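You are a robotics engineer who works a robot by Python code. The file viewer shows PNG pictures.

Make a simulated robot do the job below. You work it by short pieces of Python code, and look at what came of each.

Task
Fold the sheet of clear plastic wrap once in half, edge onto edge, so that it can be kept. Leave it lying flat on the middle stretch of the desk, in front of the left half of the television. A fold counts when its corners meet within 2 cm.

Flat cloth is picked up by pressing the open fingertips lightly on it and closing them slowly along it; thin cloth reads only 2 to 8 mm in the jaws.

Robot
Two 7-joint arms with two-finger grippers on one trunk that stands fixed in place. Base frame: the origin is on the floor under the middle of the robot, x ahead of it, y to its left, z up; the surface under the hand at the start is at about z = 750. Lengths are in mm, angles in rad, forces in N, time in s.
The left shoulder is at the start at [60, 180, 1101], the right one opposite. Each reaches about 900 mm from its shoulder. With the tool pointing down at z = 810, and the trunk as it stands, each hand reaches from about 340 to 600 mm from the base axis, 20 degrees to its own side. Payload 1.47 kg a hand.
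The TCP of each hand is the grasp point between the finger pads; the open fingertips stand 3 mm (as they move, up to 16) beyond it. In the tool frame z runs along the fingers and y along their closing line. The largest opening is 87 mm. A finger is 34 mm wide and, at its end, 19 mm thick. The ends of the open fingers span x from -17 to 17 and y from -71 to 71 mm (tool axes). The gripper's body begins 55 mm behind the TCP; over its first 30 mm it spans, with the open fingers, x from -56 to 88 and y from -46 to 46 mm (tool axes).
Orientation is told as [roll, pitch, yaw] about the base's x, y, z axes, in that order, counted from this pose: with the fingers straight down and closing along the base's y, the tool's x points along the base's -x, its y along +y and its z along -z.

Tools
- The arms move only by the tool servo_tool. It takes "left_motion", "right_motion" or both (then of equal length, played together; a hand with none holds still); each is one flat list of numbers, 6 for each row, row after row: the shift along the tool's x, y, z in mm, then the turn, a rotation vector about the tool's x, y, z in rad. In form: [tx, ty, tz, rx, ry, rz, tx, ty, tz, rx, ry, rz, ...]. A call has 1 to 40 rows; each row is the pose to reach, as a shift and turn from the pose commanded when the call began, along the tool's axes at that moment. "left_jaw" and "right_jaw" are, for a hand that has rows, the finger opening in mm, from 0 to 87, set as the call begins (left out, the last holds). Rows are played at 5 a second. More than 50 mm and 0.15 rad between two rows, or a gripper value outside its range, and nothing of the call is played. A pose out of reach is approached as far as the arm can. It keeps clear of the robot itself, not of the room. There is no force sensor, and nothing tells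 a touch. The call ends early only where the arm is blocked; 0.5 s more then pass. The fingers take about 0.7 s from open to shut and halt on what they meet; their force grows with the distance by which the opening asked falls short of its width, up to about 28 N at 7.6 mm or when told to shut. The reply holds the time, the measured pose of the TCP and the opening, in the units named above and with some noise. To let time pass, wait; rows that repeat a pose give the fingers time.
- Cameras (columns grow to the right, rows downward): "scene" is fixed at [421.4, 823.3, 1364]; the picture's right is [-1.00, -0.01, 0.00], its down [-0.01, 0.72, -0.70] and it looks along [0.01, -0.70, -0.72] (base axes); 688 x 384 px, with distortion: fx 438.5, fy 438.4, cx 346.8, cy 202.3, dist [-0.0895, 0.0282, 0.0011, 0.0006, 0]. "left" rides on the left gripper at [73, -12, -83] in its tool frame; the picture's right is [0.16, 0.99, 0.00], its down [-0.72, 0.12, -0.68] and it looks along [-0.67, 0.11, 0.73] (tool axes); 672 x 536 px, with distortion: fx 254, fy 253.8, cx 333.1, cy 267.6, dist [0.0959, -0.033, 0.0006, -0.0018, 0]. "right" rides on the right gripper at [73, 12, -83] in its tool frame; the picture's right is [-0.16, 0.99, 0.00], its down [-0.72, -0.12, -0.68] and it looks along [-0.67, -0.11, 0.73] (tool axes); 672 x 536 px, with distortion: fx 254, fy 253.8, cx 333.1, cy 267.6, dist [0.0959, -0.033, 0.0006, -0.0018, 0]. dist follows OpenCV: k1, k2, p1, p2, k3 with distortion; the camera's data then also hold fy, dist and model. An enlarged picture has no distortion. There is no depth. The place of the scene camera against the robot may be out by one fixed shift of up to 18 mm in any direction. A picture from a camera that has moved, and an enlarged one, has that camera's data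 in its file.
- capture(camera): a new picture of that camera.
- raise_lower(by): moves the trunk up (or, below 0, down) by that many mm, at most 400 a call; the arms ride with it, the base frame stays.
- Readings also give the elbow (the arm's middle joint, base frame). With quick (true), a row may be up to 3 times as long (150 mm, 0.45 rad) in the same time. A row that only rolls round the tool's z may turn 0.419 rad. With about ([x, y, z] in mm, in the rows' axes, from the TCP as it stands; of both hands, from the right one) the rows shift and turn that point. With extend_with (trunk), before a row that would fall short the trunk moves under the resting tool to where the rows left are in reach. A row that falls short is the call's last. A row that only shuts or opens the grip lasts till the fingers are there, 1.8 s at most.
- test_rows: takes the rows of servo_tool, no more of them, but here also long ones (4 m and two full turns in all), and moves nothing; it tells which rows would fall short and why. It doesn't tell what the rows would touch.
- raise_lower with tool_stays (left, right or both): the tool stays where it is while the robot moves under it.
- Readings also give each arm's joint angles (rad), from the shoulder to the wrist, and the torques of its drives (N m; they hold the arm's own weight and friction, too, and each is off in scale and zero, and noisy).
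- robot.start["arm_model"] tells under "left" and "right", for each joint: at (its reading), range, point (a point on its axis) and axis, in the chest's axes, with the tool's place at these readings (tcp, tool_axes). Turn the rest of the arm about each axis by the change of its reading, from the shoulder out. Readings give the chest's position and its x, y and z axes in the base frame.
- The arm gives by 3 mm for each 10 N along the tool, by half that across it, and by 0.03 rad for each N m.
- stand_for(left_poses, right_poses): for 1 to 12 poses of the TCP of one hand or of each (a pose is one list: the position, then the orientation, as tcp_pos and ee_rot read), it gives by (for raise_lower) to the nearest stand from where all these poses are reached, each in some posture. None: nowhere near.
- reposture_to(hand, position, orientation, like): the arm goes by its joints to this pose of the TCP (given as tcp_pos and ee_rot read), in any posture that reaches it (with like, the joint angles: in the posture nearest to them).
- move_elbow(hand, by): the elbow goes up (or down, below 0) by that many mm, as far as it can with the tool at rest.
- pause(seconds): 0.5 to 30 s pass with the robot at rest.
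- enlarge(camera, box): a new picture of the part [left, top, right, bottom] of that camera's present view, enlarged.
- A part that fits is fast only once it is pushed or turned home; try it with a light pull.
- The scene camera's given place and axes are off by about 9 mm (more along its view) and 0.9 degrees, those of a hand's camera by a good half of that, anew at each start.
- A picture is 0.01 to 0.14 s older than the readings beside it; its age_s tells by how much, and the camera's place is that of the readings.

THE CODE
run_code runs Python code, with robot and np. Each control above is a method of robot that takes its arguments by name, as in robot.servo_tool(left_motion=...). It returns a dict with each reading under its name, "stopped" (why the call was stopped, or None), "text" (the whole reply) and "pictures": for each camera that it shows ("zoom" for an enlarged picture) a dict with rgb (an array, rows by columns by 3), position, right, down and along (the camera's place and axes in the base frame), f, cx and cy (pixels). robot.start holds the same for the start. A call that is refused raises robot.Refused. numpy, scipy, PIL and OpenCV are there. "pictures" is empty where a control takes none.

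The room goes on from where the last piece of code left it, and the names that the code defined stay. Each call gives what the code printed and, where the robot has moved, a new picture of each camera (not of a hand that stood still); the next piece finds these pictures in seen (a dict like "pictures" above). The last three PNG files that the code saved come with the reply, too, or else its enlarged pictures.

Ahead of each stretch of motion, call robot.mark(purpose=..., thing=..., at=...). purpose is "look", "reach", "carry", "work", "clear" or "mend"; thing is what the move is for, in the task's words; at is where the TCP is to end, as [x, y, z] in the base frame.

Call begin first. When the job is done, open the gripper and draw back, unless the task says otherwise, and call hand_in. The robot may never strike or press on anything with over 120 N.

Request:
begin()

```text
The code runs in /workdir/runs/start0.
time_s: 0.0
left_tcp_pos: [339.8, 422.4, 905.8]
left_ee_rot: [0.0, 0.0, 0.0]
left_width: 86.9
left_joint angles: [0.489, 0.3, -0.222, 2.251, -0.515, 0.419, -0.241]
left_joint torques: [-2.56, -14.5, 1.17, -4.65, -0.01, -0.1, 0.17]
left_elbow: [183.0, 365.2, 1394.1]
right_tcp_pos: [535.3, 36.7, 970.1]
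right_ee_rot: [0.0, 0.001, -0.002]
right_width: 86.9
right_joint angles: [-0.555, 0.812, -0.161, 1.67, -0.272, 0.834, 0.637]
right_joint torques: [-7.9, -19.33, 1.18, -6.06, -0.11, 0.02, -0.27]
right_elbow: [309.7, -116.9, 1359.8]
trunk travel left (down, up): [-100.0, 130.0]
chest position: [30.3, -0.2, 1101.5]
chest axes: [[1.0, -0.0002, 0.0], [0.0002, 1.0, 0.0], [0.0, 0.0, 1.0]]
at 0 s; pictures: scene, right, left
```

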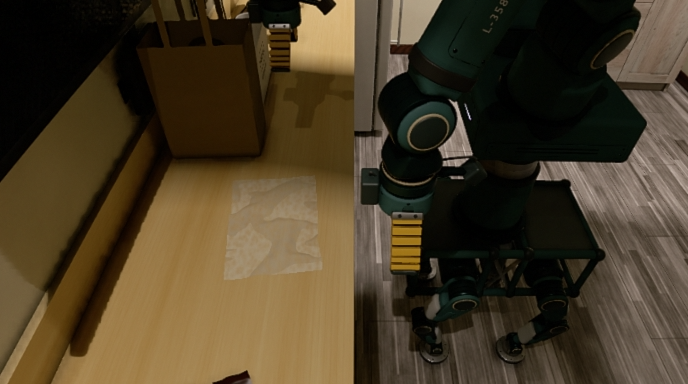

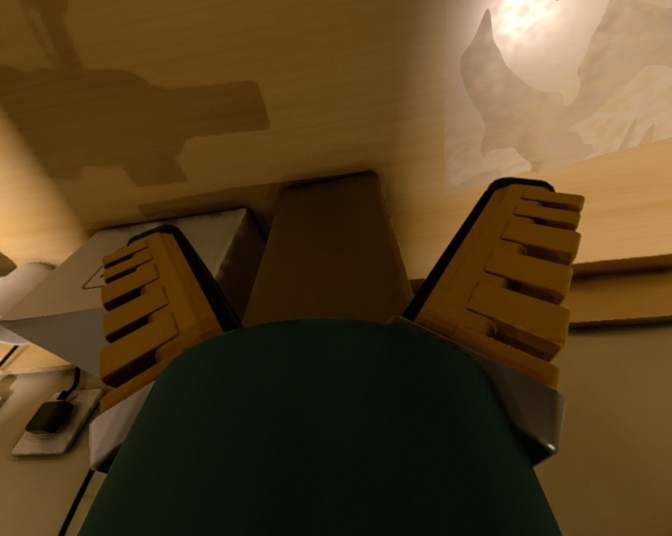

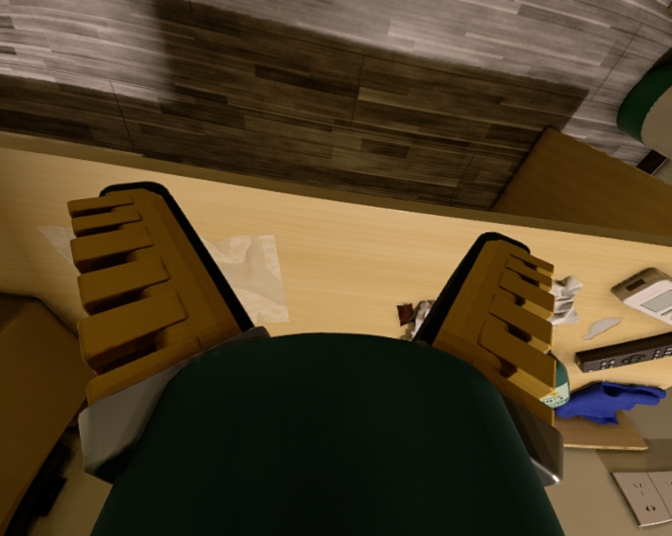

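```python
import cv2, json
from PIL import Image
st=robot.start
print(st.keys())
print(json.dumps(st['arm_model'],default=str))
for k,v in st['pictures'].items():
    print(k,{a:b for a,b in v.items() if a!='rgb'})
z=robot.enlarge(camera='scene',box=[200,155,350,300])
print(z['text'])
print({a:b for a,b in z['pictures']['zoom'].items() if a!='rgb'}, z['pictures']['zoom']['rgb'].shape)
Z1=z['pictures']['zoom']
```

```text
dict_keys(['stopped', 'text', 'time_s', 'left_tcp_pos', 'left_ee_rot', 'left_width', 'left_joint angles', 'left_joint torques', 'left_elbow', 'right_tcp_pos', 'right_ee_rot', 'right_width', 'right_joint angles', 'right_joint torques', 'right_elbow', 'trunk travel left (down, up)', 'chest position', 'chest axes', 'pictures', 'arm_model'])
{"left": {"at": [0.48922, 0.3002, -0.22183, 2.25078, -0.5147, 0.41888, -0.24051], "range": [[-2.25147, 2.25147], [-1.46608, 2.05949], [-2.56563, 2.56563], [0.03491, 2.56563], [-2.86234, 2.86234], [-2.00713, 2.00713], [-3.00197, 3.00197]], "point": [[30.0, 122.9, -155.6], [30.0, 179.7, 0.0], [58.5, 229.7, 92.8], [152.0, 365.0, 291.0], [219.1, 400.5, 206.1], [309.3, 422.6, -2.7], [309.3, 422.6, -72.7]], "axis": [[0.0, 0.3429, 0.9394], [-0.4699, 0.8292, -0.3027], [-0.261, -0.4581, -0.8497], [-0.644, 0.7384, -0.2003], [-0.3951, -0.0968, 0.9135], [-0.238, 0.9713, 0.0], [0.0, 0.0, 1.0]], "slides": [false, false, false, false, false, false, false], "tcp": [309.3, 422.6, -195.1], "tool_axes": [[-1.0, 0.0001, 0.0], [0.0001, 1.0, 0.0], [0.0, 0.0, -1.0]]}, "right": {"at": [-0.55467, 0.8114, -0.1597, 1.67115, -0.2721, 0.83497, 0.63617], "range": [[-2.25147, 2.25147], [-1.46608, 2.05949], [-2.56563, 2.56563], [0.03491, 2.56563], [-2.86234, 2.86234], [-2.00713, 2.00713], [-3.00197, 3.00197]], "point": [[30.0, -122.9, -155.6], [30.0,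 -179.7, 0.0], [97.3, -166.3, 84.9], [279.2, -117.9, 260.7], [368.9, -64.3, 215.4], [505.2, 36.3, 62.0], [505.2, 36.3, -8.0]], "axis": [[0.0, 0.3429, -0.9394], [-0.5267, 0.7985, 0.2915], [0.6165, 0.1228, 0.7777], [-0.4269, 0.8821, 0.1992], [0.5965, 0.4402, -0.6711], [-0.5939, 0.8045, -0.0001], [0.0002, 0.0, -1.0]], "slides": [false, false, false, false, false, false, false], "tcp": [505.2, 36.3, -130.4], "tool_axes": [[-1.0, 0.0003, -0.0002], [0.0003, 1.0, 0.0], [0.0002, 0.0, -1.0]]}}
scene {'position': array([ 421.4,  823.3, 1364. ]), 'right': array([-0.9999, -0.0136,  0.    ]), 'down': array([-0.0097,  0.7169, -0.6971]), 'along': array([ 0.0095, -0.697 , -0.717 ]), 'f': 438.5, 'cx': 346.8, 'cy': 202.3, 'fy': 438.4, 'dist': array([-0.0895,  0.0282,  0.0011,  0.0006,  0.    ]), 'model': 'radial', 'age_s': 0.024}
right {'position': array([ 463.4,   46.8, 1054.2]), 'right': array([ 1.585e-01,  9.874e-01, -2.000e-04]), 'down': array([ 0.7236, -0.116 ,  0.6803]), 'along': array([ 0.6717, -0.1081, -0.7329]), 'f': 254.0, 'cx': 333.1, 'cy': 267.6, 'fy': 253.8, 'dist': array([ 0.0959, -0.033 ,  0.0006, -0.0018,  0.    ]), 'model': 'radial', 'age_s': 0.042}
left {'position': array([267.8, 411.1, 988.6]), 'right': array([-0.1588,  0.9873, -0.0017]), 'down': array([0.7237, 0.1175, 0.6801]), 'along': array([ 0.6716,  0.1068, -0.7331]), 'f': 254.0, 'cx': 333.1, 'cy': 267.6, 'fy': 253.8, 'dist': array([ 0.0959, -0.033 ,  0.0006, -0.0018,  0.    ]), 'model': 'radial', 'age_s': 0.026}
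2.60 times; it has an f, cx and cy of its own
{'position': array([ 421.4,  823.3, 1364. ]), 'right': array([-0.9999, -0.0136,  0.    ]), 'down': array([-0.0097,  0.7169, -0.6971]), 'along': array([ 0.0095, -0.697 , -0.717 ]), 'f': 1140.5, 'cx': 533.5, 'cy': 124.5, 'age_s': 0.024} (382, 688, 3)
at 0 s; pictures: 002_zoom.png
```

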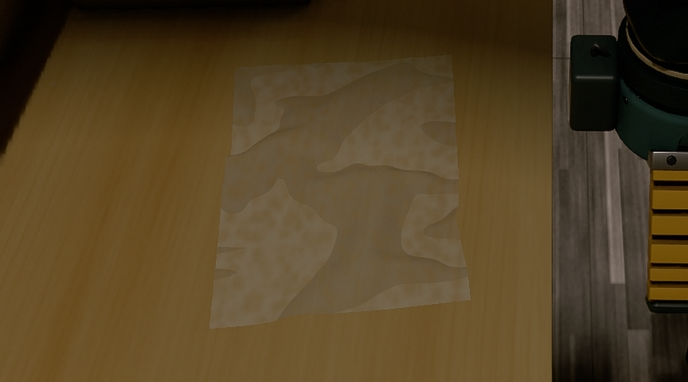

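```python
def ray(p,u,v):
    f=p['f']; fy=p.get('fy',f)
    if 'dist' in p:
        K=np.array([[f,0,p['cx']],[0,fy,p['cy']],[0,0,1.]])
        q=cv2.undistortPointsIter(np.array([[[u,v]]],float),K,np.array(p['dist'],float),None,None,(3,50,1e-9))[0,0]
    else: q=((u-p['cx'])/f,(v-p['cy'])/fy)
    d=p['right']*q[0]+p['down']*q[1]+p['along']
    return np.array(p['position'],float),d/np.linalg.norm(d)
def hit(p,u,v,z=750):
    o,d=ray(p,u,v); return o+d*(z-o[2])/d[2]
def proj(p,X):
    X=np.array(X,float)-p['position']
    c=np.array([X@p['right'],X@p['down'],X@p['along']])
    f=p['f']; fy=p.get('fy',f)
    K=np.array([[f,0,p['cx']],[0,fy,p['cy']],[0,0,1.]])
    D=np.array(p.get('dist',[0,0,0,0,0]),float)
    return cv2.projectPoints(c.reshape(1,1,3),np.zeros(3),np.zeros(3),K,D)[0][0,0]
np.set_printoptions(precision=1,suppress=True)
for uv in [(235,68),(452,55),(470,299),(209,328),(552,50),(552,350),(60,20),(305,5)]:
    print(uv,hit(Z1,*uv))
S=st['pictures']['scene']
for uv in [(172,157),(261,155),(80,355),(168,158),(215,382),(248,372)]:
    print(uv,hit(S,*uv))
R=st['pictures']['right'];L=st['pictures']['left']
print('R',hit(R,447,194),hit(R,283,187),hit(R,375,172))
print('L',hit(L,274,235),hit(L,289,321),hit(L,37,227), hit(L,200,170),hit(L,560,232))
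for n,p in [('s',S),('l',L),('r',R)]:
    im=Image.fromarray(p['rgb']); im=im.resize((im.width*2,im.height*2),Image.LANCZOS)
    a=(255*(np.array(im)/255.)**0.6).astype(np.uint8)
    Image.fromarray(a).save(n+'.png')
```

```text
(235, 68) [665.8 167.5 750. ]
(452, 55) [495.6 150.  750. ]
(470, 299) [468.9 386.  750. ]
(209, 328) [634.7 410.8 750. ]
(552, 50) [415.8 142.9 750. ]
(552, 350) [415.2 424.3 750. ]
(60, 20) [821.4 111.6 750. ]
(305, 5) [622.4  89.7 750. ]
(172, 157) [817.7  91.8 750. ]
(261, 155) [619.8  84.2 750. ]
(80, 355) [826.6 551.7 750. ]
(168, 158) [825.8  95.2 750. ]
(215, 382) [611.8 584.3 750. ]
(248, 372) [566.9 568.2 750. ]
R [639.4 164.6 750. ] [596.5 -38.  750. ] [595.7  76.4 750. ]
L [447.1 371.5 750. ] [611.1 395.5 750. ] [478.4 129.6 750. ] [384.7 305.4 750. ] [394.7 680.5 750. ]
at 0 s; pictures: s.png, l.png, r.png
```

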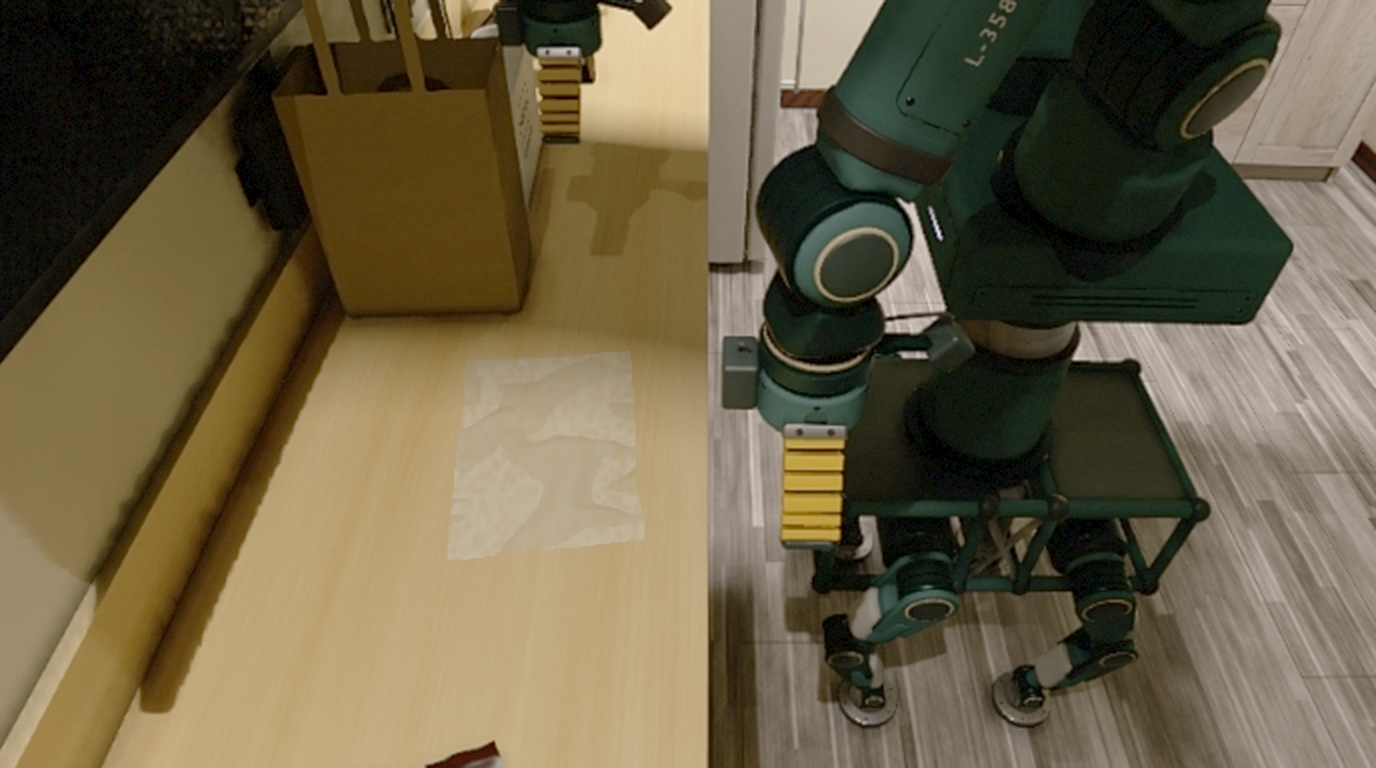

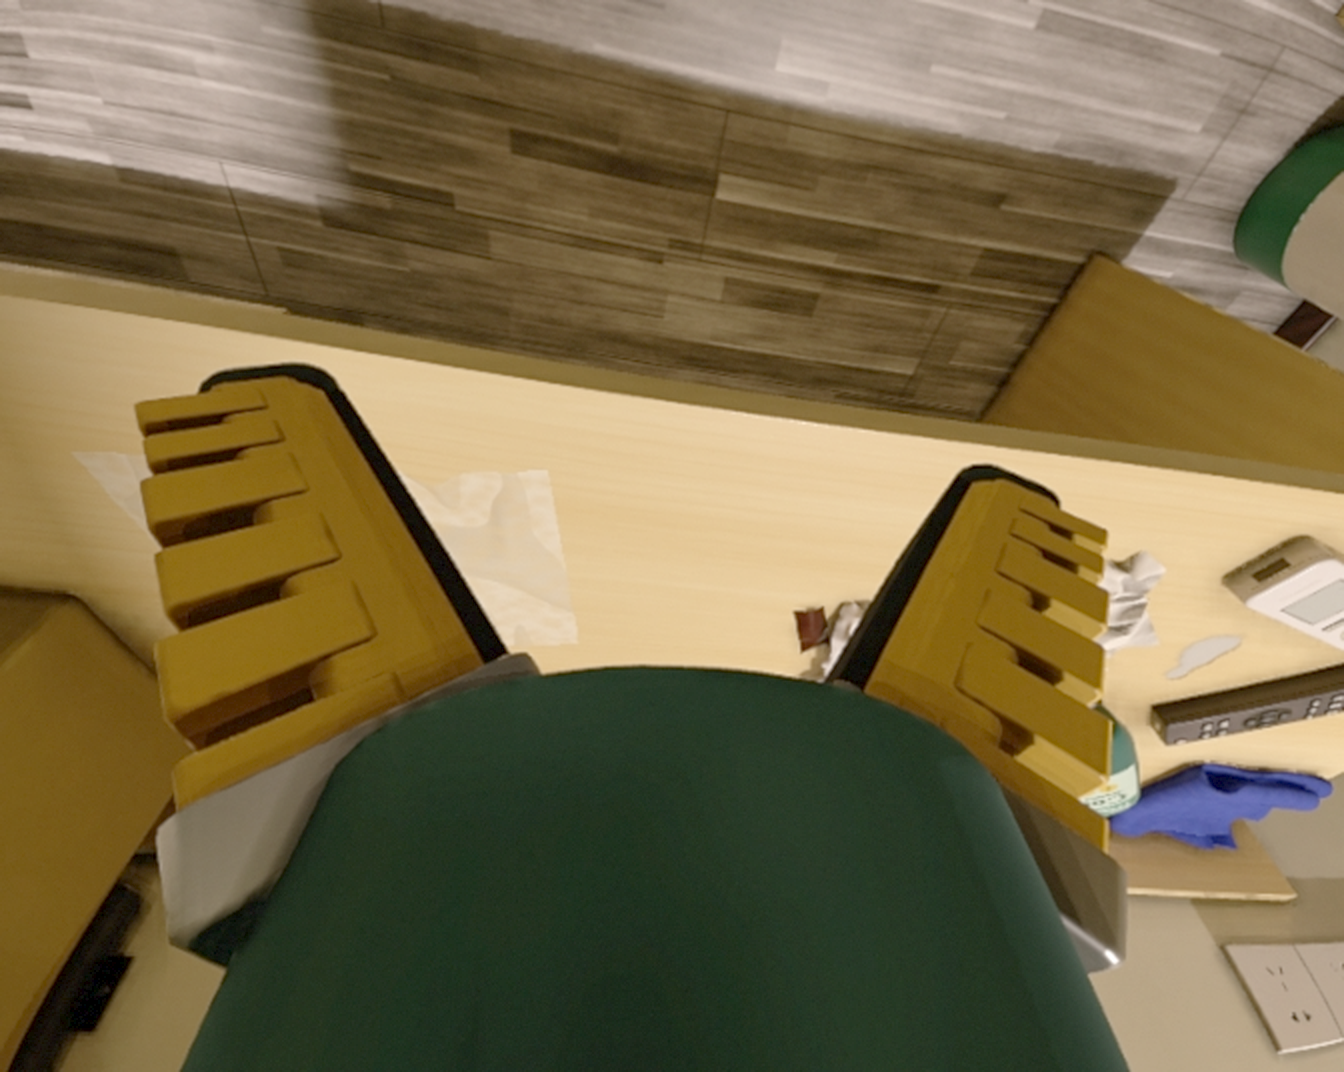

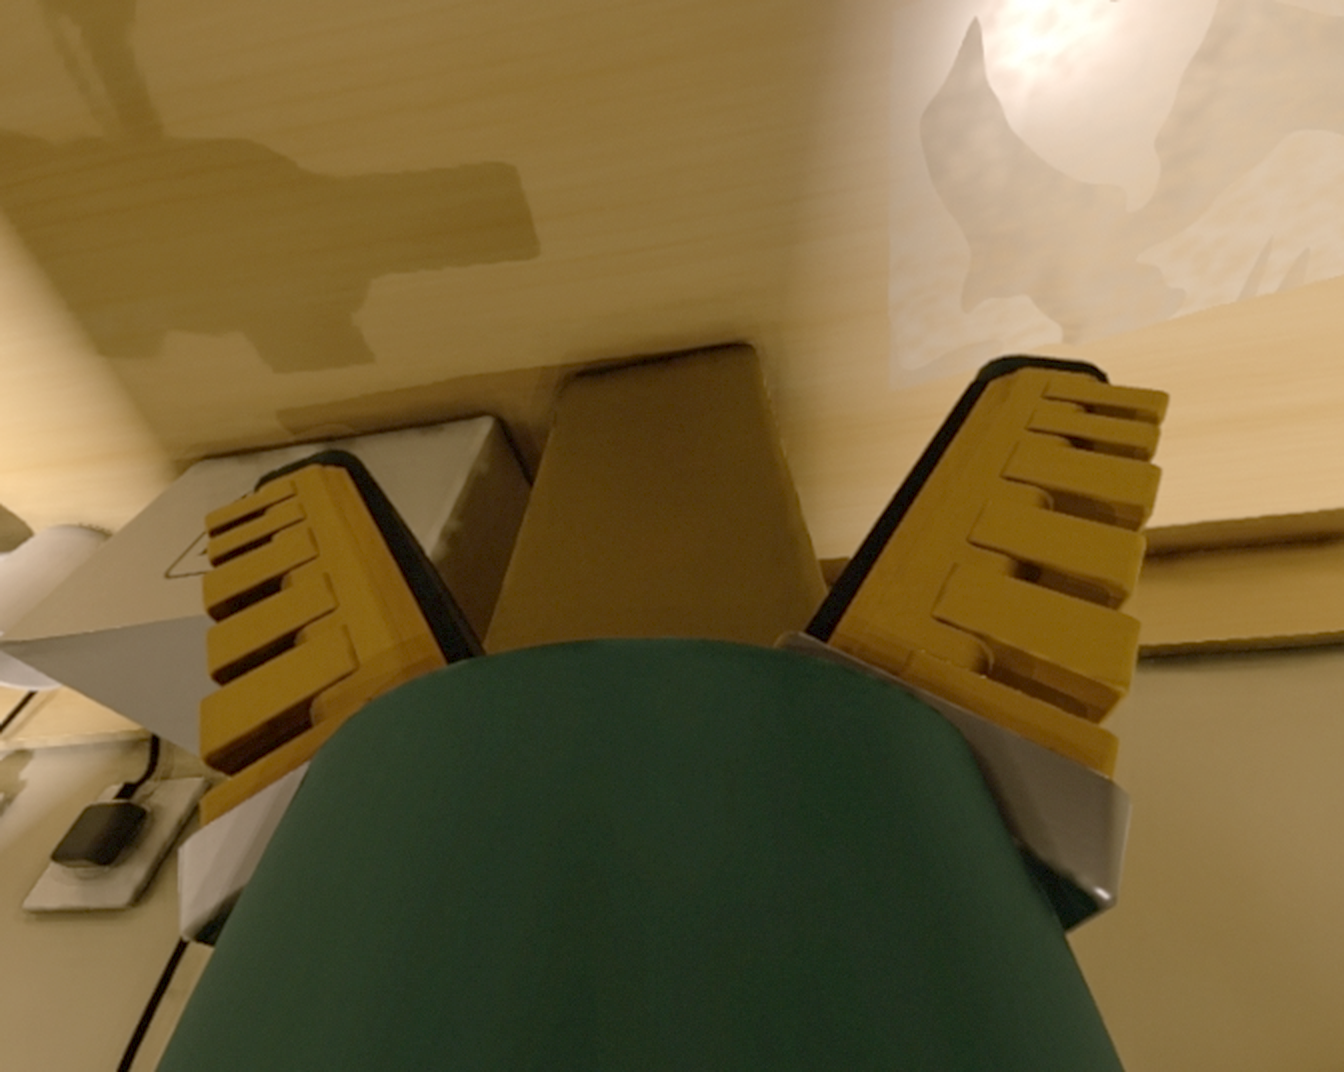

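```python
def zoom(cam,box,name=None,g=0.6):
    p=robot.enlarge(camera=cam,box=[int(b) for b in box])['pictures']['zoom']
    if name:
        a=p['rgb'].astype(float); lo,hi=np.percentile(a,0.5),np.percentile(a,99.7)
        a=np.clip((a-lo)/(hi-lo),0,1)**g
        im=Image.fromarray((255*a).astype(np.uint8)); im=im.resize((im.width*2,im.height*2),Image.LANCZOS); im.save(name+'.png')
    return p
ZL=zoom('left',[180,215,320,335],'zl',1.5)
ZR=zoom('right',[420,0,672,210],'zr',1.2)
ZS=zoom('scene',[0,0,344,192],'zs',0.45)
```

```text
at 0 s; pictures: zl.png, zr.png, zs.png
```

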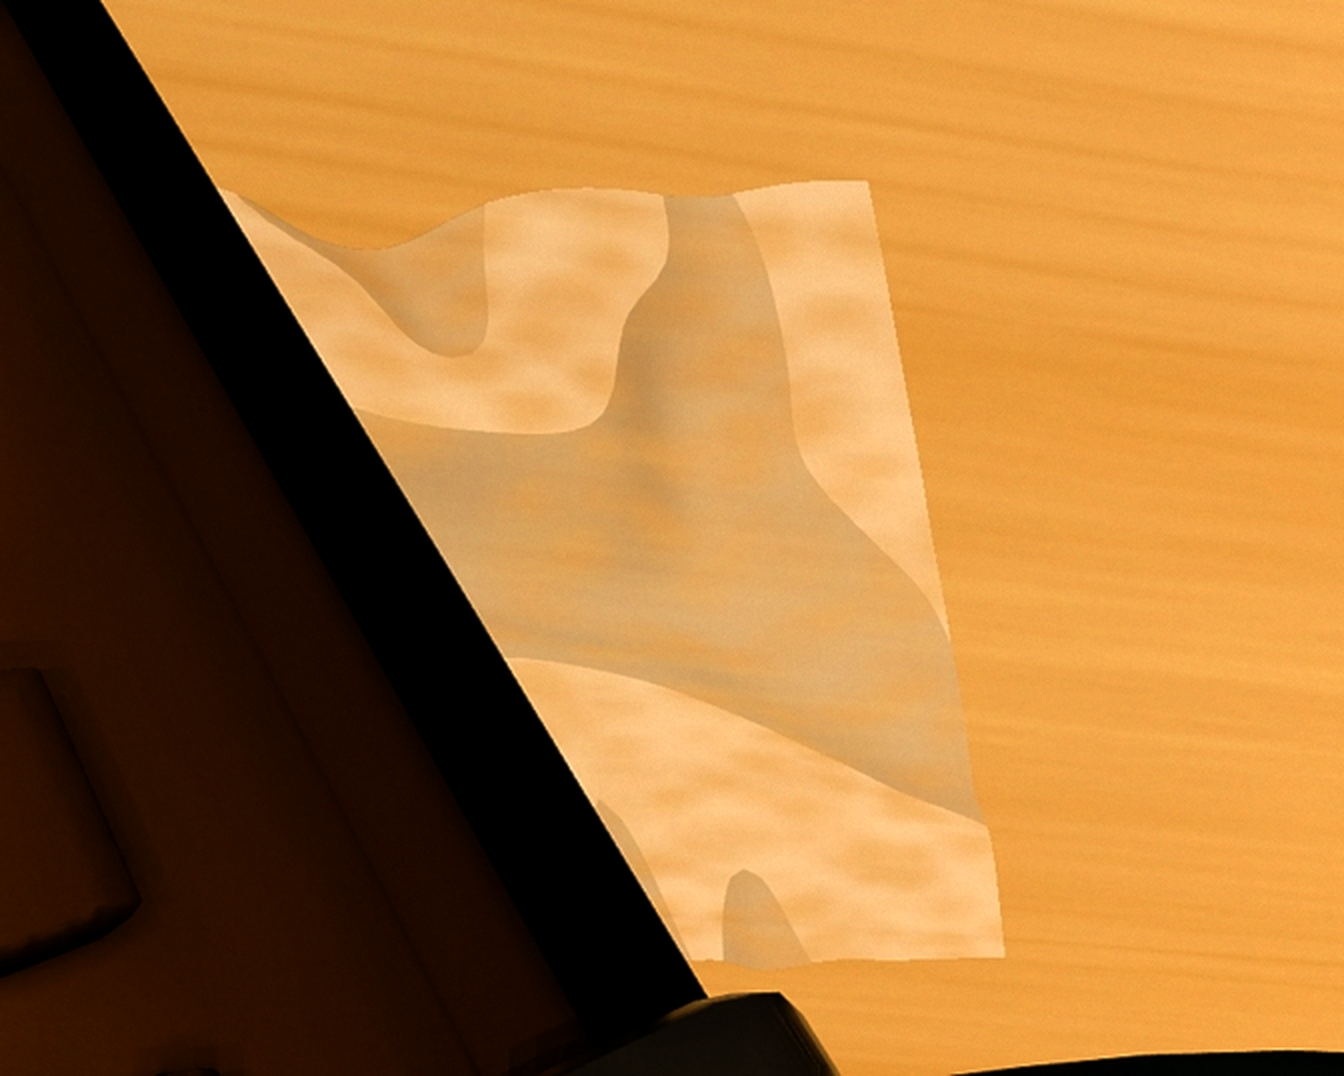

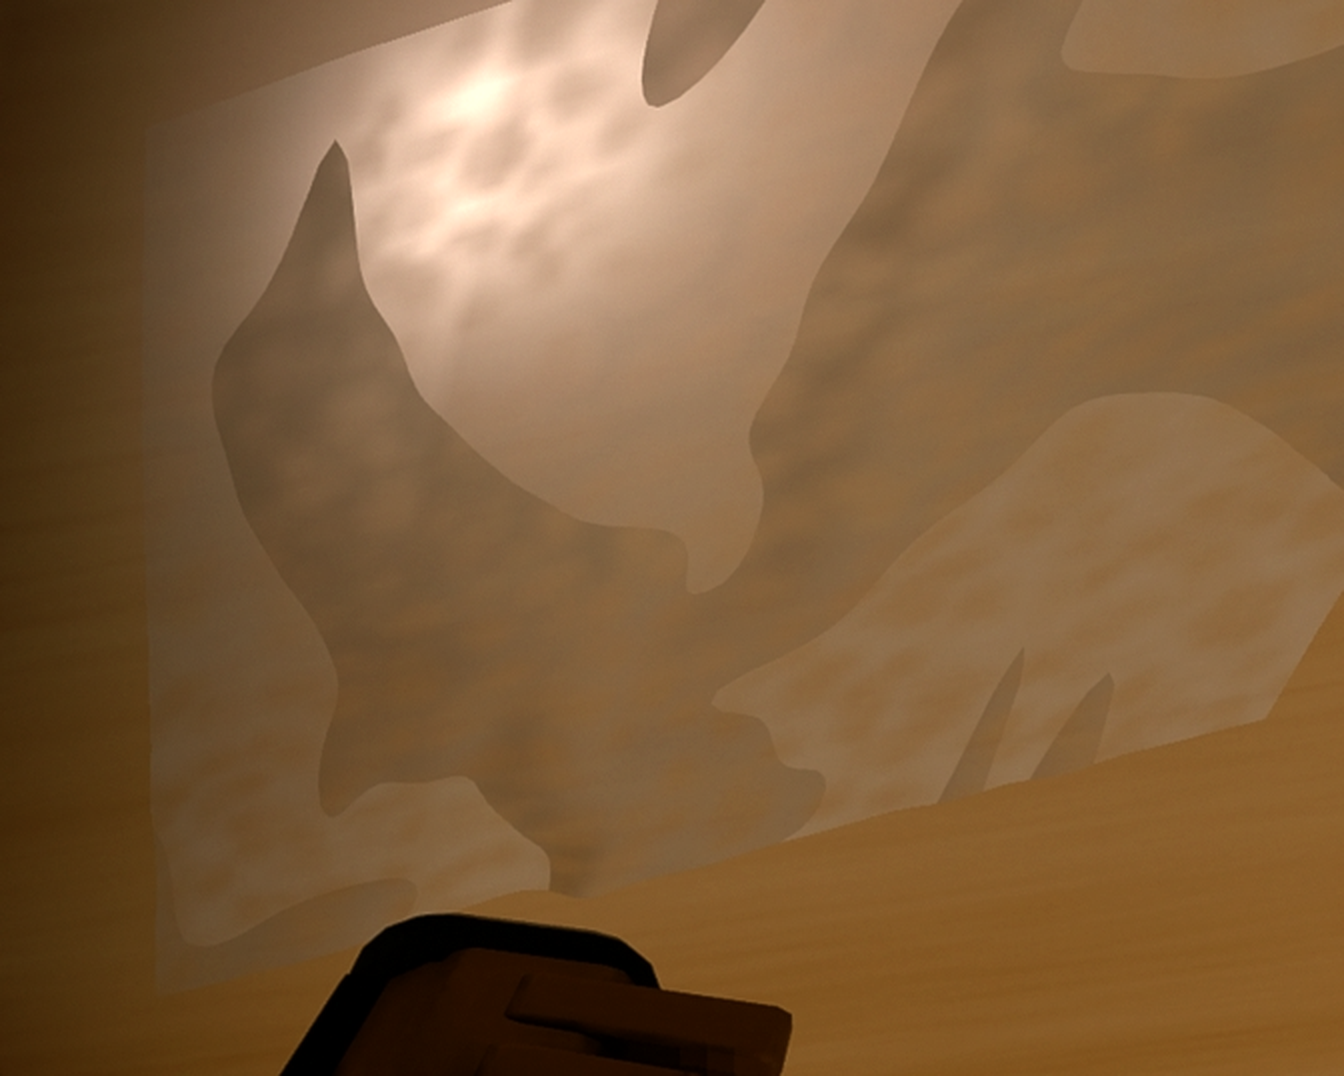

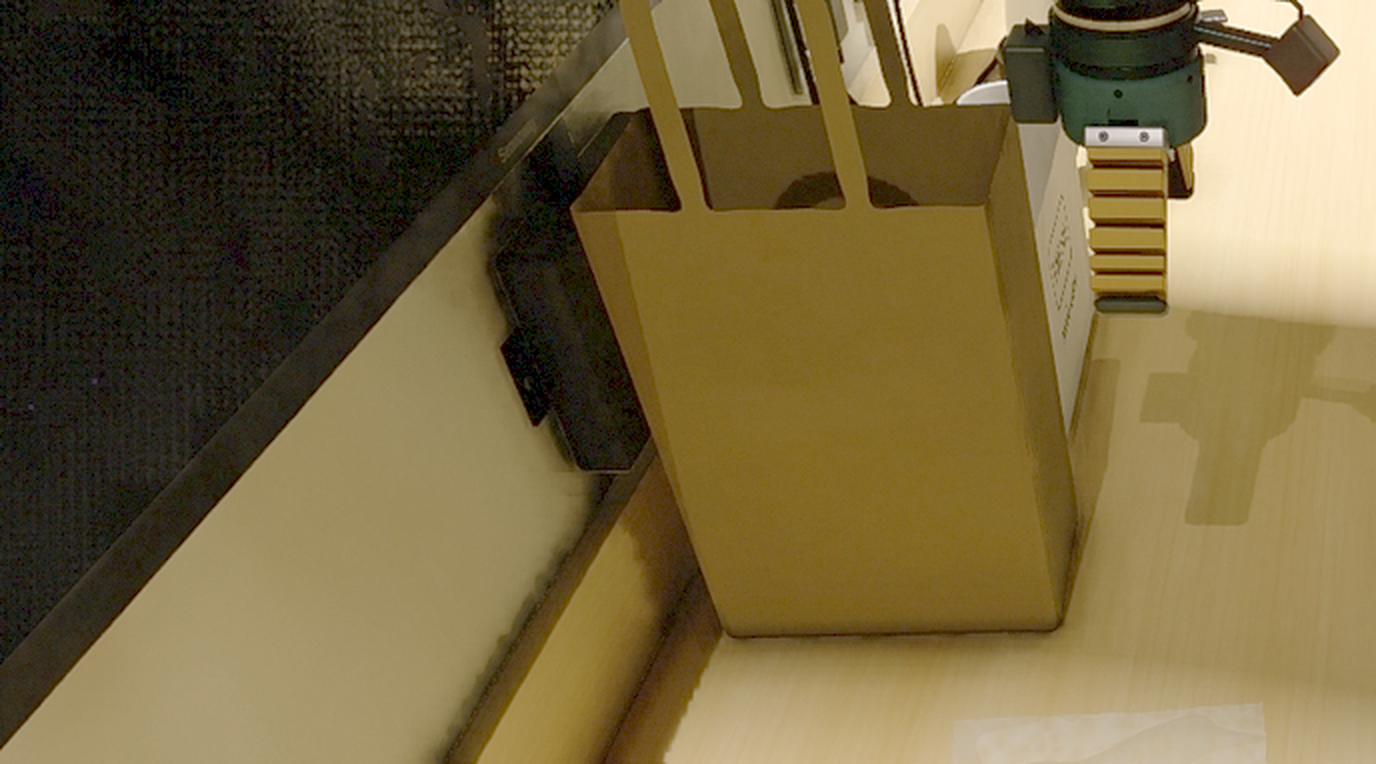

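```python
def projN(p,X):
    X=np.asarray(X,float).reshape(-1,3)-p['position']
    a=X@p['right']; b=X@p['down']; c=X@p['along']
    x=a/c; y=b/c
    if 'dist' in p:
        k1,k2,p1,p2,k3=p['dist']; r2=x*x+y*y; g=1+k1*r2+k2*r2*r2
        x,y=x*g+2*p1*x*y+p2*(r2+2*x*x), y*g+p1*(r2+2*y*y)+2*p2*x*y
    return np.stack([p['f']*x+p['cx'],p.get('fy',p['f'])*y+p['cy']],1)
def top(p,x0=420,x1=680,y0=100,y1=430,s=3,z=750,grid=True):
    xs=x1-np.arange(int((x1-x0)*s))/s; ys=y1-np.arange(int((y1-y0)*s))/s
    Y,X=np.meshgrid(ys,xs)
    uv=projN(p,np.stack([X,Y,np.full_like(X,z)],-1)).reshape(X.shape+(2,)).astype(np.float32)
    a=cv2.remap(p['rgb'],uv[...,0],uv[...,1],cv2.INTER_CUBIC).astype(float)
    m=a.sum(2)>0
    lo,hi=np.percentile(a[m],1),np.percentile(a[m],99)
    a=(255*np.clip((a-lo)/(hi-lo),0,1)).astype(np.uint8).copy()
    if grid:
        for x in range(int(np.ceil(x0/20)*20),int(x1),20):
            r=int((x1-x)*s); cv2.line(a,(0,r),(12,r),(0,255,255),1); cv2.putText(a,str(x),(14,r+4),0,0.4,(0,255,255),1)
        for y in range(int(np.ceil(y0/20)*20),int(y1),20):
            c=int((y1-y)*s); cv2.line(a,(c,0),(c,12),(0,255,255),1); cv2.putText(a,str(y),(c-12,24),0,0.4,(0,255,255),1)
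    return a
ZS1=zoom('scene',[215,170,330,285])
Image.fromarray(top(ZS1,445,705,115,445)).save('t1.png')
Image.fromarray(top(ZR)).save('t2.png')
Image.fromarray(top(ZL)).save('t3.png')
def tri(obs):
    A=np.zeros((3,3));b=np.zeros(3)
    for p,u,v in obs:
        o,d=ray(p,u,v); M=np.eye(3)-np.outer(d,d); A+=M; b+=M@o
    X=np.linalg.solve(A,b)
    return X,[float(np.linalg.norm(np.cross(X-ray(p,u,v)[0],ray(p,u,v)[1]))) for p,u,v in obs]
print('FL',tri([(ZL,502,478),(ZR,633.5,359)]))
print('NR',tri([(L,37,226),(ZR,73,64)]))
print('FR',hit(ZR,79,498),'NR',hit(ZR,73,64),'FL',hit(ZR,633.5,359),hit(ZL,502,478),'NL',hit(ZL,434,90.5))
for u,v in [(285,104),(494,103),(504,52)]:
    o,d=ray(ZS,u,v); print(o+d*(88-o[1])/d[1])
for u,v in [(258,72)]:
    o,d=ray(ZS,u,v); print('logo',o+d*(830-o[0])/d[0],o+d*(800-o[0])/d[0])
```

```text
FL (array([608. , 396. , 754.2]), [0.6188827549809642, 0.6188827549809003])
NR (array([471.4, 137.3, 756. ]), [0.38163371435173693, 0.3816337143517056])
FR [641.4 162.6 750. ] NR [471.2 138.9 750. ] FL [610.5 401.7 750. ] [613.1 395.5 750. ] NL [447.4 371.2 750. ]
[ 815.7   88.  1006.8]
[ 616.5   88.  1009.1]
[ 599.2   88.  1057.2]
logo [ 830.    87.4 1037.3] [ 800.   141.4 1061.3]
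at 0 s; pictures: t1.png, t2.png, t3.png
```

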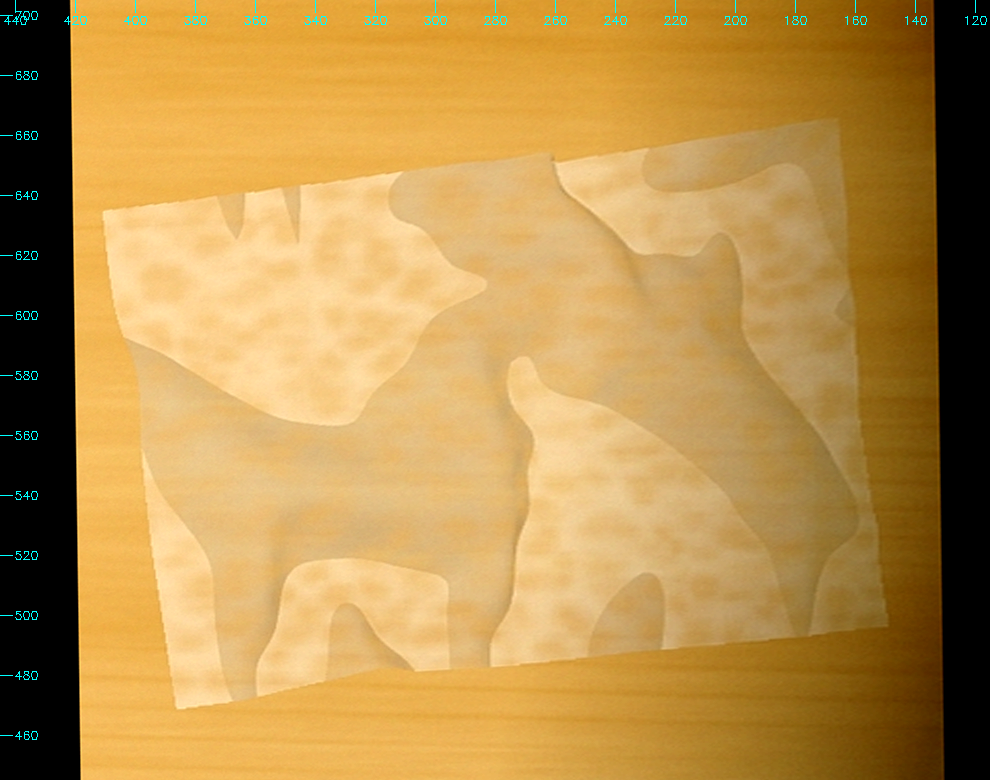

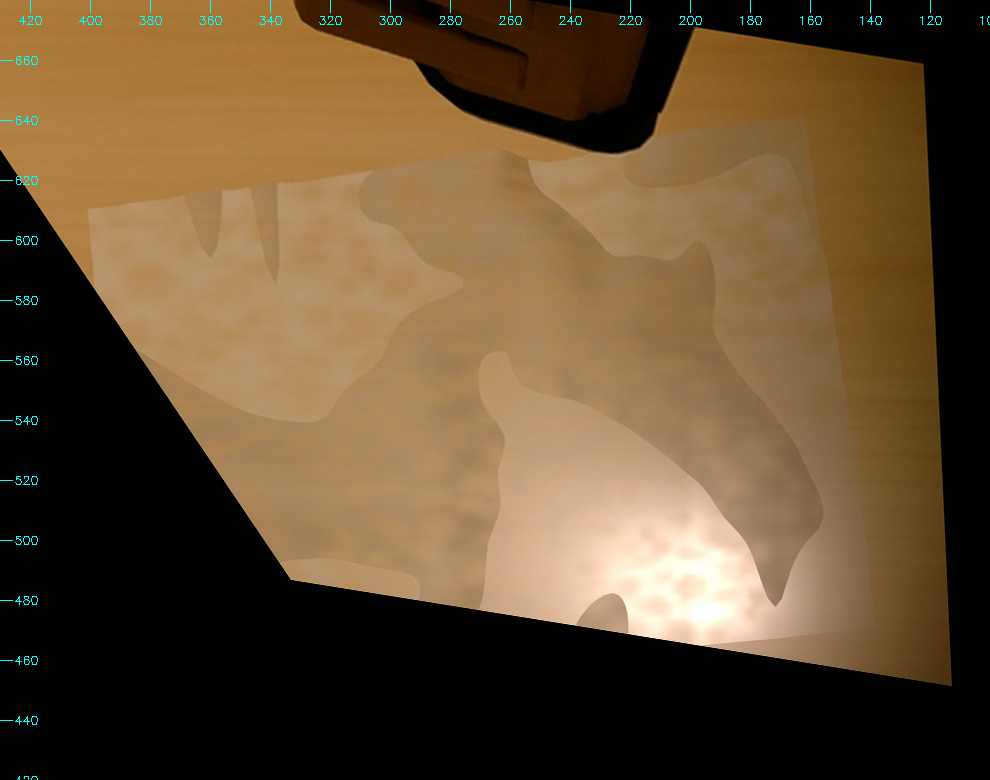

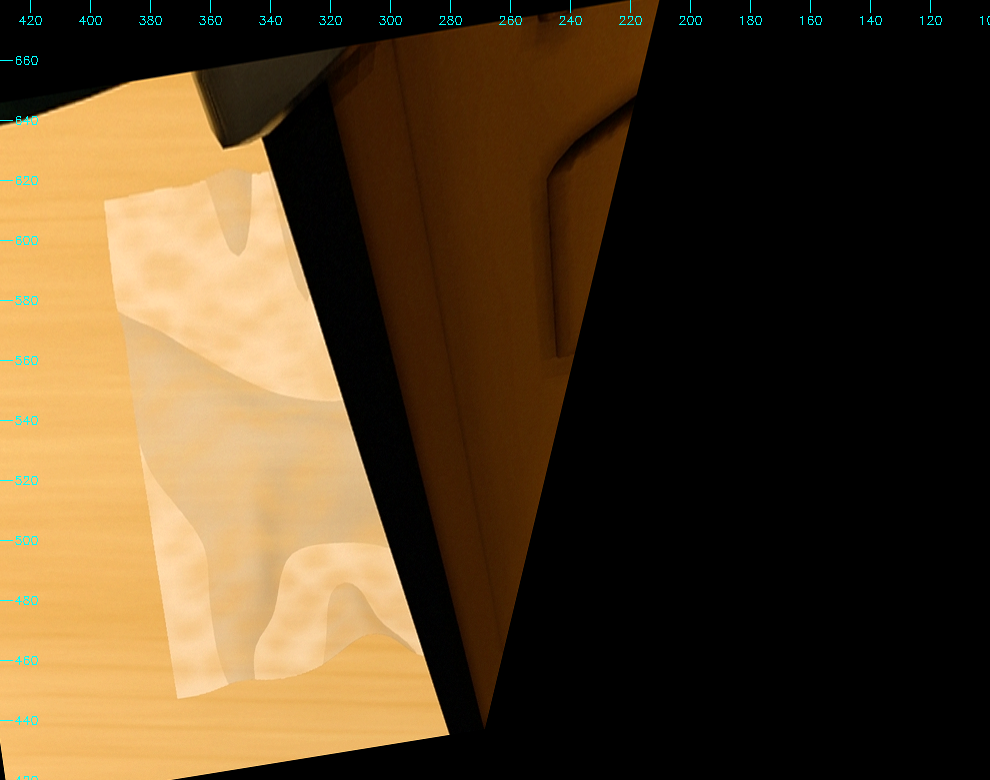

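```python
import time,os
print(os.cpu_count())
from scipy.spatial.transform import Rotation as Rot, Slerp
R0=np.diag([-1.,1,-1])
def Rof(rpy): return Rot.from_euler('xyz',rpy).as_matrix()@R0
def rpyof(R): return Rot.from_matrix(R@R0.T).as_euler('xyz')
NR=np.array([471,137,752.]);FR=np.array([638,161,752.]);FL=np.array([609,396,752.]);NL=np.array([446,372,752.])
yaw=np.radians(7.3)
a=np.array([np.cos(yaw),np.sin(yaw),0]); b=np.array([-np.sin(yaw),np.cos(yaw),0]); ez=np.array([0,0,1.])
def ori(yw,axis=None,ang=0):
    R=Rof([0,0,yw])
    if axis is not None: R=Rot.from_rotvec(np.array(axis)*np.radians(ang)).as_matrix()@R
    return R
def P(p,R): return list(map(float,p))+list(map(float,rpyof(R)))
def sf(**k):
    try: print({n:v for n,v in robot.stand_for(**k).items() if n in('text',)})
    except Exception as e: print('err',e)
# B far->near
for t in (0,10,20):
    print('B right',t); sf(right_poses=[P(FR+35*b+15*ez,ori(yaw,b,t)),P(NR+35*b+25*ez,ori(yaw,b,-60))])
    print('B left',t); sf(left_poses=[P(FL-35*b+15*ez,ori(yaw,b,t)),P(NL-35*b+25*ez,ori(yaw,b,-60))])
for s in (1,-1):
    print('S',s); sf(left_poses=[P((NR+FR)/2+15*ez,ori(yaw+s*np.pi/2,a,35)),P((NL+FL)/2+25*ez,ori(yaw+s*np.pi/2,a,-55))])
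    print('A right',s); sf(right_poses=[P(NR+25*a+15*ez,ori(yaw+s*np.pi/2,a,45)),P(NL+25*a+25*ez,ori(yaw+s*np.pi/2,a,0))])
```

```text
2
B right 0
{'text': 'by: None'}
B left 0
{'text': 'by: -100.0'}
B right 10
{'text': 'by: None'}
B left 10
{'text': 'by: -100.0'}
B right 20
{'text': 'by: None'}
B left 20
{'text': 'by: -100.0'}
S 1
{'text': 'by: 100.0'}
A right 1
{'text': 'by: None'}
S -1
{'text': 'by: 100.0'}
A right -1
{'text': 'by: None'}
at 0 s; pictures: scene
```

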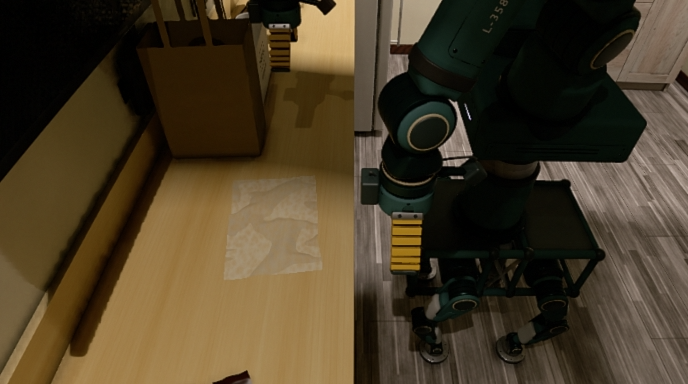

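```python
AM=st['arm_model']
def fk(hand,q,chest=np.array([30.3,-0.2,1101.5])):
    m=AM[hand]; R=np.eye(3); t=np.zeros(3); pts=[]; axs=[]
    for i in range(7):
        p=np.array(m['point'][i]); ax=np.array(m['axis'][i]); ax/=np.linalg.norm(ax)
        pts.append(R@p+t+chest); axs.append(R@ax)
        Ri=Rot.from_rotvec(ax*(q[i]-m['at'][i])).as_matrix()
        t=t+R@(p-Ri@p); R=R@Ri
    return R@np.array(m['tcp'])+t+chest, R@np.array(m['tool_axes']).T, np.array(pts), np.array(axs)
for q4 in (0.035,0.2,0.4,0.6,0.8,1.0):
    q=np.array(AM['right']['at']); q[3]=q4
    _,_,pts,_=fk('right',q); print(q4,np.linalg.norm(pts[5]-pts[1]))
def s1(h,p,R):
    return robot.stand_for(**{h+'_poses':[P(p,R)]})['text']
for t in (0,-5,-10,-20,-30): print('right FR',t,s1('right',FR+35*b+15*ez,ori(yaw,b,t)))
for t in (0,-30,-45,-60): print('right NR',t,s1('right',NR+35*b+15*ez,ori(yaw,b,t)), 'left NL',s1('left',NL-35*b+15*ez,ori(yaw,b,t)))
for t in (0,5,10,20,30): print('right NL',t,s1('right',NL+25*a+15*ez,ori(yaw+np.pi/2,a,t)))
import importlib.util
print([ (n,importlib.util.find_spec(n) is not None) for n in ('numba','matplotlib')])
```

```text
0.035 701.2193452046241
0.2 704.019634935305
0.4 701.0040680919781
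0.6 690.9954138637733
0.8 674.094168793774
1.0 650.4701062753769
right FR 0 by: None
right FR -5 by: None
right FR -10 by: -100.0
right FR -20 by: -100.0
right FR -30 by: -100.0
right NR 0 by: 0.0 left NL by: 0.0
right NR -30 by: 0.0 left NL by: 0.0
right NR -45 by: 0.0 left NL by: 0.0
right NR -60 by: 0.0 left NL by: 0.0
right NL 0 by: None
right NL 5 by: None
right NL 10 by: -100.0
right NL 20 by: -100.0
right NL 30 by: -100.0
[('numba', False), ('matplotlib', False)]
at 0 s; pictures: scene
```

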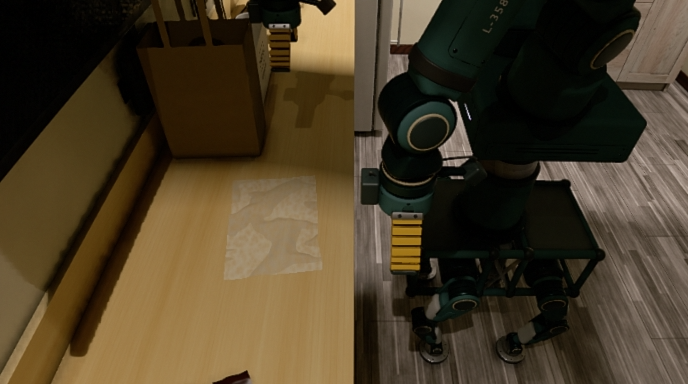

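```python
import scipy.sparse as sp
def mesh(nu,nv,Lu=240.,Lv=168.,alt=False):
    # u: fold direction (0 = gripped edge), v along the edge
    U,V=np.meshgrid(np.linspace(0,Lu,nu),np.linspace(-Lv/2,Lv/2,nv),indexing='ij')
    X=np.stack([U.ravel(),V.ravel(),0*U.ravel()],1); T=[]
    for i in range(nu-1):
        for j in range(nv-1):
            p,q,r,s=i*nv+j,(i+1)*nv+j,(i+1)*nv+j+1,i*nv+j+1
            T+= [(p,q,s),(q,r,s)] if (alt and (i+j)%2) else [(p,q,r),(p,r,s)]
    E={}
    for t in T:
        for k in range(3): E.setdefault(tuple(sorted((t[k],t[(k+1)%3]))),[]).append(t[(k+2)%3])
    n=len(X); Q=np.zeros((n,n))
    cot=lambda x,y: x@y/np.linalg.norm(np.cross(x,y))
    for (i,j),o in E.items():
        if len(o)<2: continue
        k,l=o; e0=X[j]-X[i];e1=X[k]-X[i];e2=X[l]-X[i];e3=X[k]-X[j];e4=X[l]-X[j]
        c01,c02,c03,c04=cot(e0,e1),cot(e0,e2),cot(-e0,e3),cot(-e0,e4)
        K=np.array([c03+c04,c01+c02,-c01-c03,-c02-c04]); A=(np.linalg.norm(np.cross(e0,e1))+np.linalg.norm(np.cross(e0,e2)))/2
        Q[np.ix_([i,j,k,l],[i,j,k,l])]+=np.outer(K,K)/A
    ed=np.array(list(E)); m=len(ed)
    D=sp.csr_matrix((np.r_[-np.ones(m),np.ones(m)],(np.r_[np.arange(m),np.arange(m)],np.r_[ed[:,0],ed[:,1]])),shape=(m,n))
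    return X,np.array(T),D,sp.csr_matrix(Q),Lu*Lv/n
class Sim:
    def __init__(s,nu,nv,Lbs,Lu=240.,Lv=168.,alt=False,w=900,mu=0.6):
        s.X0,s.T,s.D,s.Q,s.A=mesh(nu,nv,Lu,Lv,alt); s.DT=s.D.T.tocsr(); s.nu,s.nv=nu,nv
        s.Lb=np.array(Lbs,float); s.B=len(Lbs); s.x=np.repeat(s.X0[:,None,:],s.B,1).copy(); s.v=0*s.x
        s.L0=np.linalg.norm(s.D@s.X0,axis=1)[:,None]; s.k=w*w; s.kb=(9810*s.Lb**3/s.A)[None,:,None]; s.dt=5e-4; s.mu=mu; s.Lu=Lu
    def run(s,T,idx=None,fn=None,up=None):
        n=len(s.x); N=int(T/s.dt); dt=s.dt
        for it in range(N):
            xf=s.x.reshape(n,-1); d=(s.D@(xf+s.v.reshape(n,-1)*1e-4)).reshape(-1,s.B,3); l=np.sqrt((d*d).sum(2))
            f=-(s.DT@(d*(s.k*(1-s.L0/l))[...,None]).reshape(len(d),-1)).reshape(n,s.B,3)-s.kb*(s.Q@(xf+0.001*s.v.reshape(n,-1))).reshape(n,s.B,3)
            f[...,2]-=9810
            if up is not None and it<N/4: f[up,:,2]+=30000
            s.v+=dt*(f-8*s.v)
            jn=np.maximum(0,-(s.x[...,2]/dt+s.v[...,2])); s.v[...,2]+=jn
            vt=np.sqrt(s.v[...,0]**2+s.v[...,1]**2)+1e-9; s.v[...,:2]*=np.maximum(0,1-s.mu*jn/vt)[...,None]
            if idx is not None: s.v[idx]=(fn((it+1)/N)-s.x[idx])/dt
            s.x+=dt*s.v
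    def err(s):
        g=s.x.reshape(s.nu,s.nv,s.B,3)
        return np.linalg.norm(g[0,0]-g[-1,0],axis=1),np.linalg.norm(g[0,-1]-g[-1,-1],axis=1),s.x[...,2].max(0)
    def draw(s,sc=1.1):
        W,H=int(270*sc),int(290*sc); im=np.full((H,W*s.B,3),255,np.uint8)
        for k in range(s.B):
            x=s.x[:,k]; 
            for t in s.T[::-1]:
                nz=np.cross(x[t[1]]-x[t[0]],x[t[2]]-x[t[0]])[2]; top_=s.X0[t,0].mean()<s.Lu/2
                pts=np.stack([(x[t,0]+10)*sc+k*W,(x[t,1]+125)*sc*0.85],1).astype(np.int32)
                cv2.fillPoly(im,[pts],(250,180,120) if nz<0 else ((120,220,120) if top_ else (170,200,250))); cv2.polylines(im,[pts],True,(90,90,90))
                pts=np.stack([(x[t,0]+10)*sc+k*W,H-3-x[t,2]*sc*0.8],1).astype(np.int32); cv2.polylines(im,[pts],True,(60,60,60))
        return im
sm=lambda t:t*t*(3-2*t)
def trial(kind,phi,nu=13,nv=9,Lbs=(6,10,14,18,24),Hh=100,zend=15,alt=False,over=0,Lu=240.,Lv=168.,js=None,pw=1.0,inner=True):
    s=Sim(nu,nv,Lbs,Lu,Lv,alt); I=lambda i,j:i*nv+j
    js=js or [nv//2]; idx=[];tg=[];up=[];grp=[]
    for n_,j in enumerate(js):
        if kind=='par':
            c=s.X0[I(0,j)].copy()
            if len(js)==2: c[1]-=np.sign(c[1])*(Lv/(nv-1)-2)
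            idx+=[I(0,j-1),I(0,j+1)]; tg+=[c+[0,-2,0],c+[0,2,0]]; up+=[I(0,j)]; grp+=[I(0,j-1),I(0,j),I(0,j+1)]
            if inner: idx+=[I(1,j-1),I(1,j+1)]; du=Lu/(nu-1); tg+=[c+[du,-2,0],c+[du,2,0]]; up+=[I(1,j)]; grp+=[I(1,j-1),I(1,j),I(1,j+1)]
        else:
            for jj in (j,j+1) if inner else (j,):
                c=s.X0[I(2,jj)]; idx+=[I(0,jj),I(2,jj)]; tg+=[c+[-4,0,0],c]; up+=[I(1,jj)]; grp+=[I(0,jj),I(1,jj),I(2,jj)]
    x0=s.x[idx].copy(); tg=np.array(tg)[:,None,:]
    s.run(0.5,idx,lambda t:x0+(tg-x0)*sm(t),up)
    u0=0 if kind=='par' else 2*Lu/(nu-1)
    c0=np.array([u0,0,0]); rel=s.x[grp]-c0; L=Lu-2*u0+over
    def fn(t):
        th=np.pi*sm(t); c=c0+[L*(1-np.cos(th))/2,0,Hh*np.sin(th)**pw+zend*sm(t)]
        an=np.radians(phi)*sm(t); R=np.array([[np.cos(an),0,np.sin(an)],[0,1,0],[-np.sin(an),0,np.cos(an)]])
        y=c+rel@R.T; y[...,2]=np.maximum(y[...,2],0); return y
    s.run(2.0,grp,fn); im1=s.draw(); s.run(0.7)
    e=s.err(); print(kind,phi,js,'c1',e[0],'c2',e[1],'h',e[2]); return s,im1
t0=time.time(); ims=[]
for kind,phi in [('par',0),('par',100),('perp',60)]:
    s,i1=trial(kind,phi,zend=20); ims+=[s.draw()]
s,i1=trial('par',50,nu=9,nv=13,Lu=168.,Lv=240.,js=[1,11],Hh=70); ims+=[s.draw()]
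Image.fromarray(np.vstack(ims)).save('sim.png'); print(time.time()-t0)
```

```text
par 0 [4] c1 [59.9 57.4 33.7 33.6 10.1] c2 [88.1 68.4 58.7 65.6 68.5] h [44.3 41.5 26.  22.7 36.7]
par 100 [4] c1 [24.4 56.  27.  23.5 46.8] c2 [ 80.   42.6  73.5  76.5 156.6] h [35.4 30.3 35.6 34.6 21.6]
perp 60 [4] c1 [33.2  0.3 18.4  0.5 15. ] c2 [53.2 48.4 33.   0.4 17.7] h [27.7 23.6 20.9  0.  19.9]
par 50 [1, 11] c1 [21.3 21.8 17.2 76.3 84.3] c2 [92.  31.7 91.  50.  29.5] h [29.6 30.9 30.3 37.3 23.8]
10.918715953826904
at 0 s; pictures: sim.png
```

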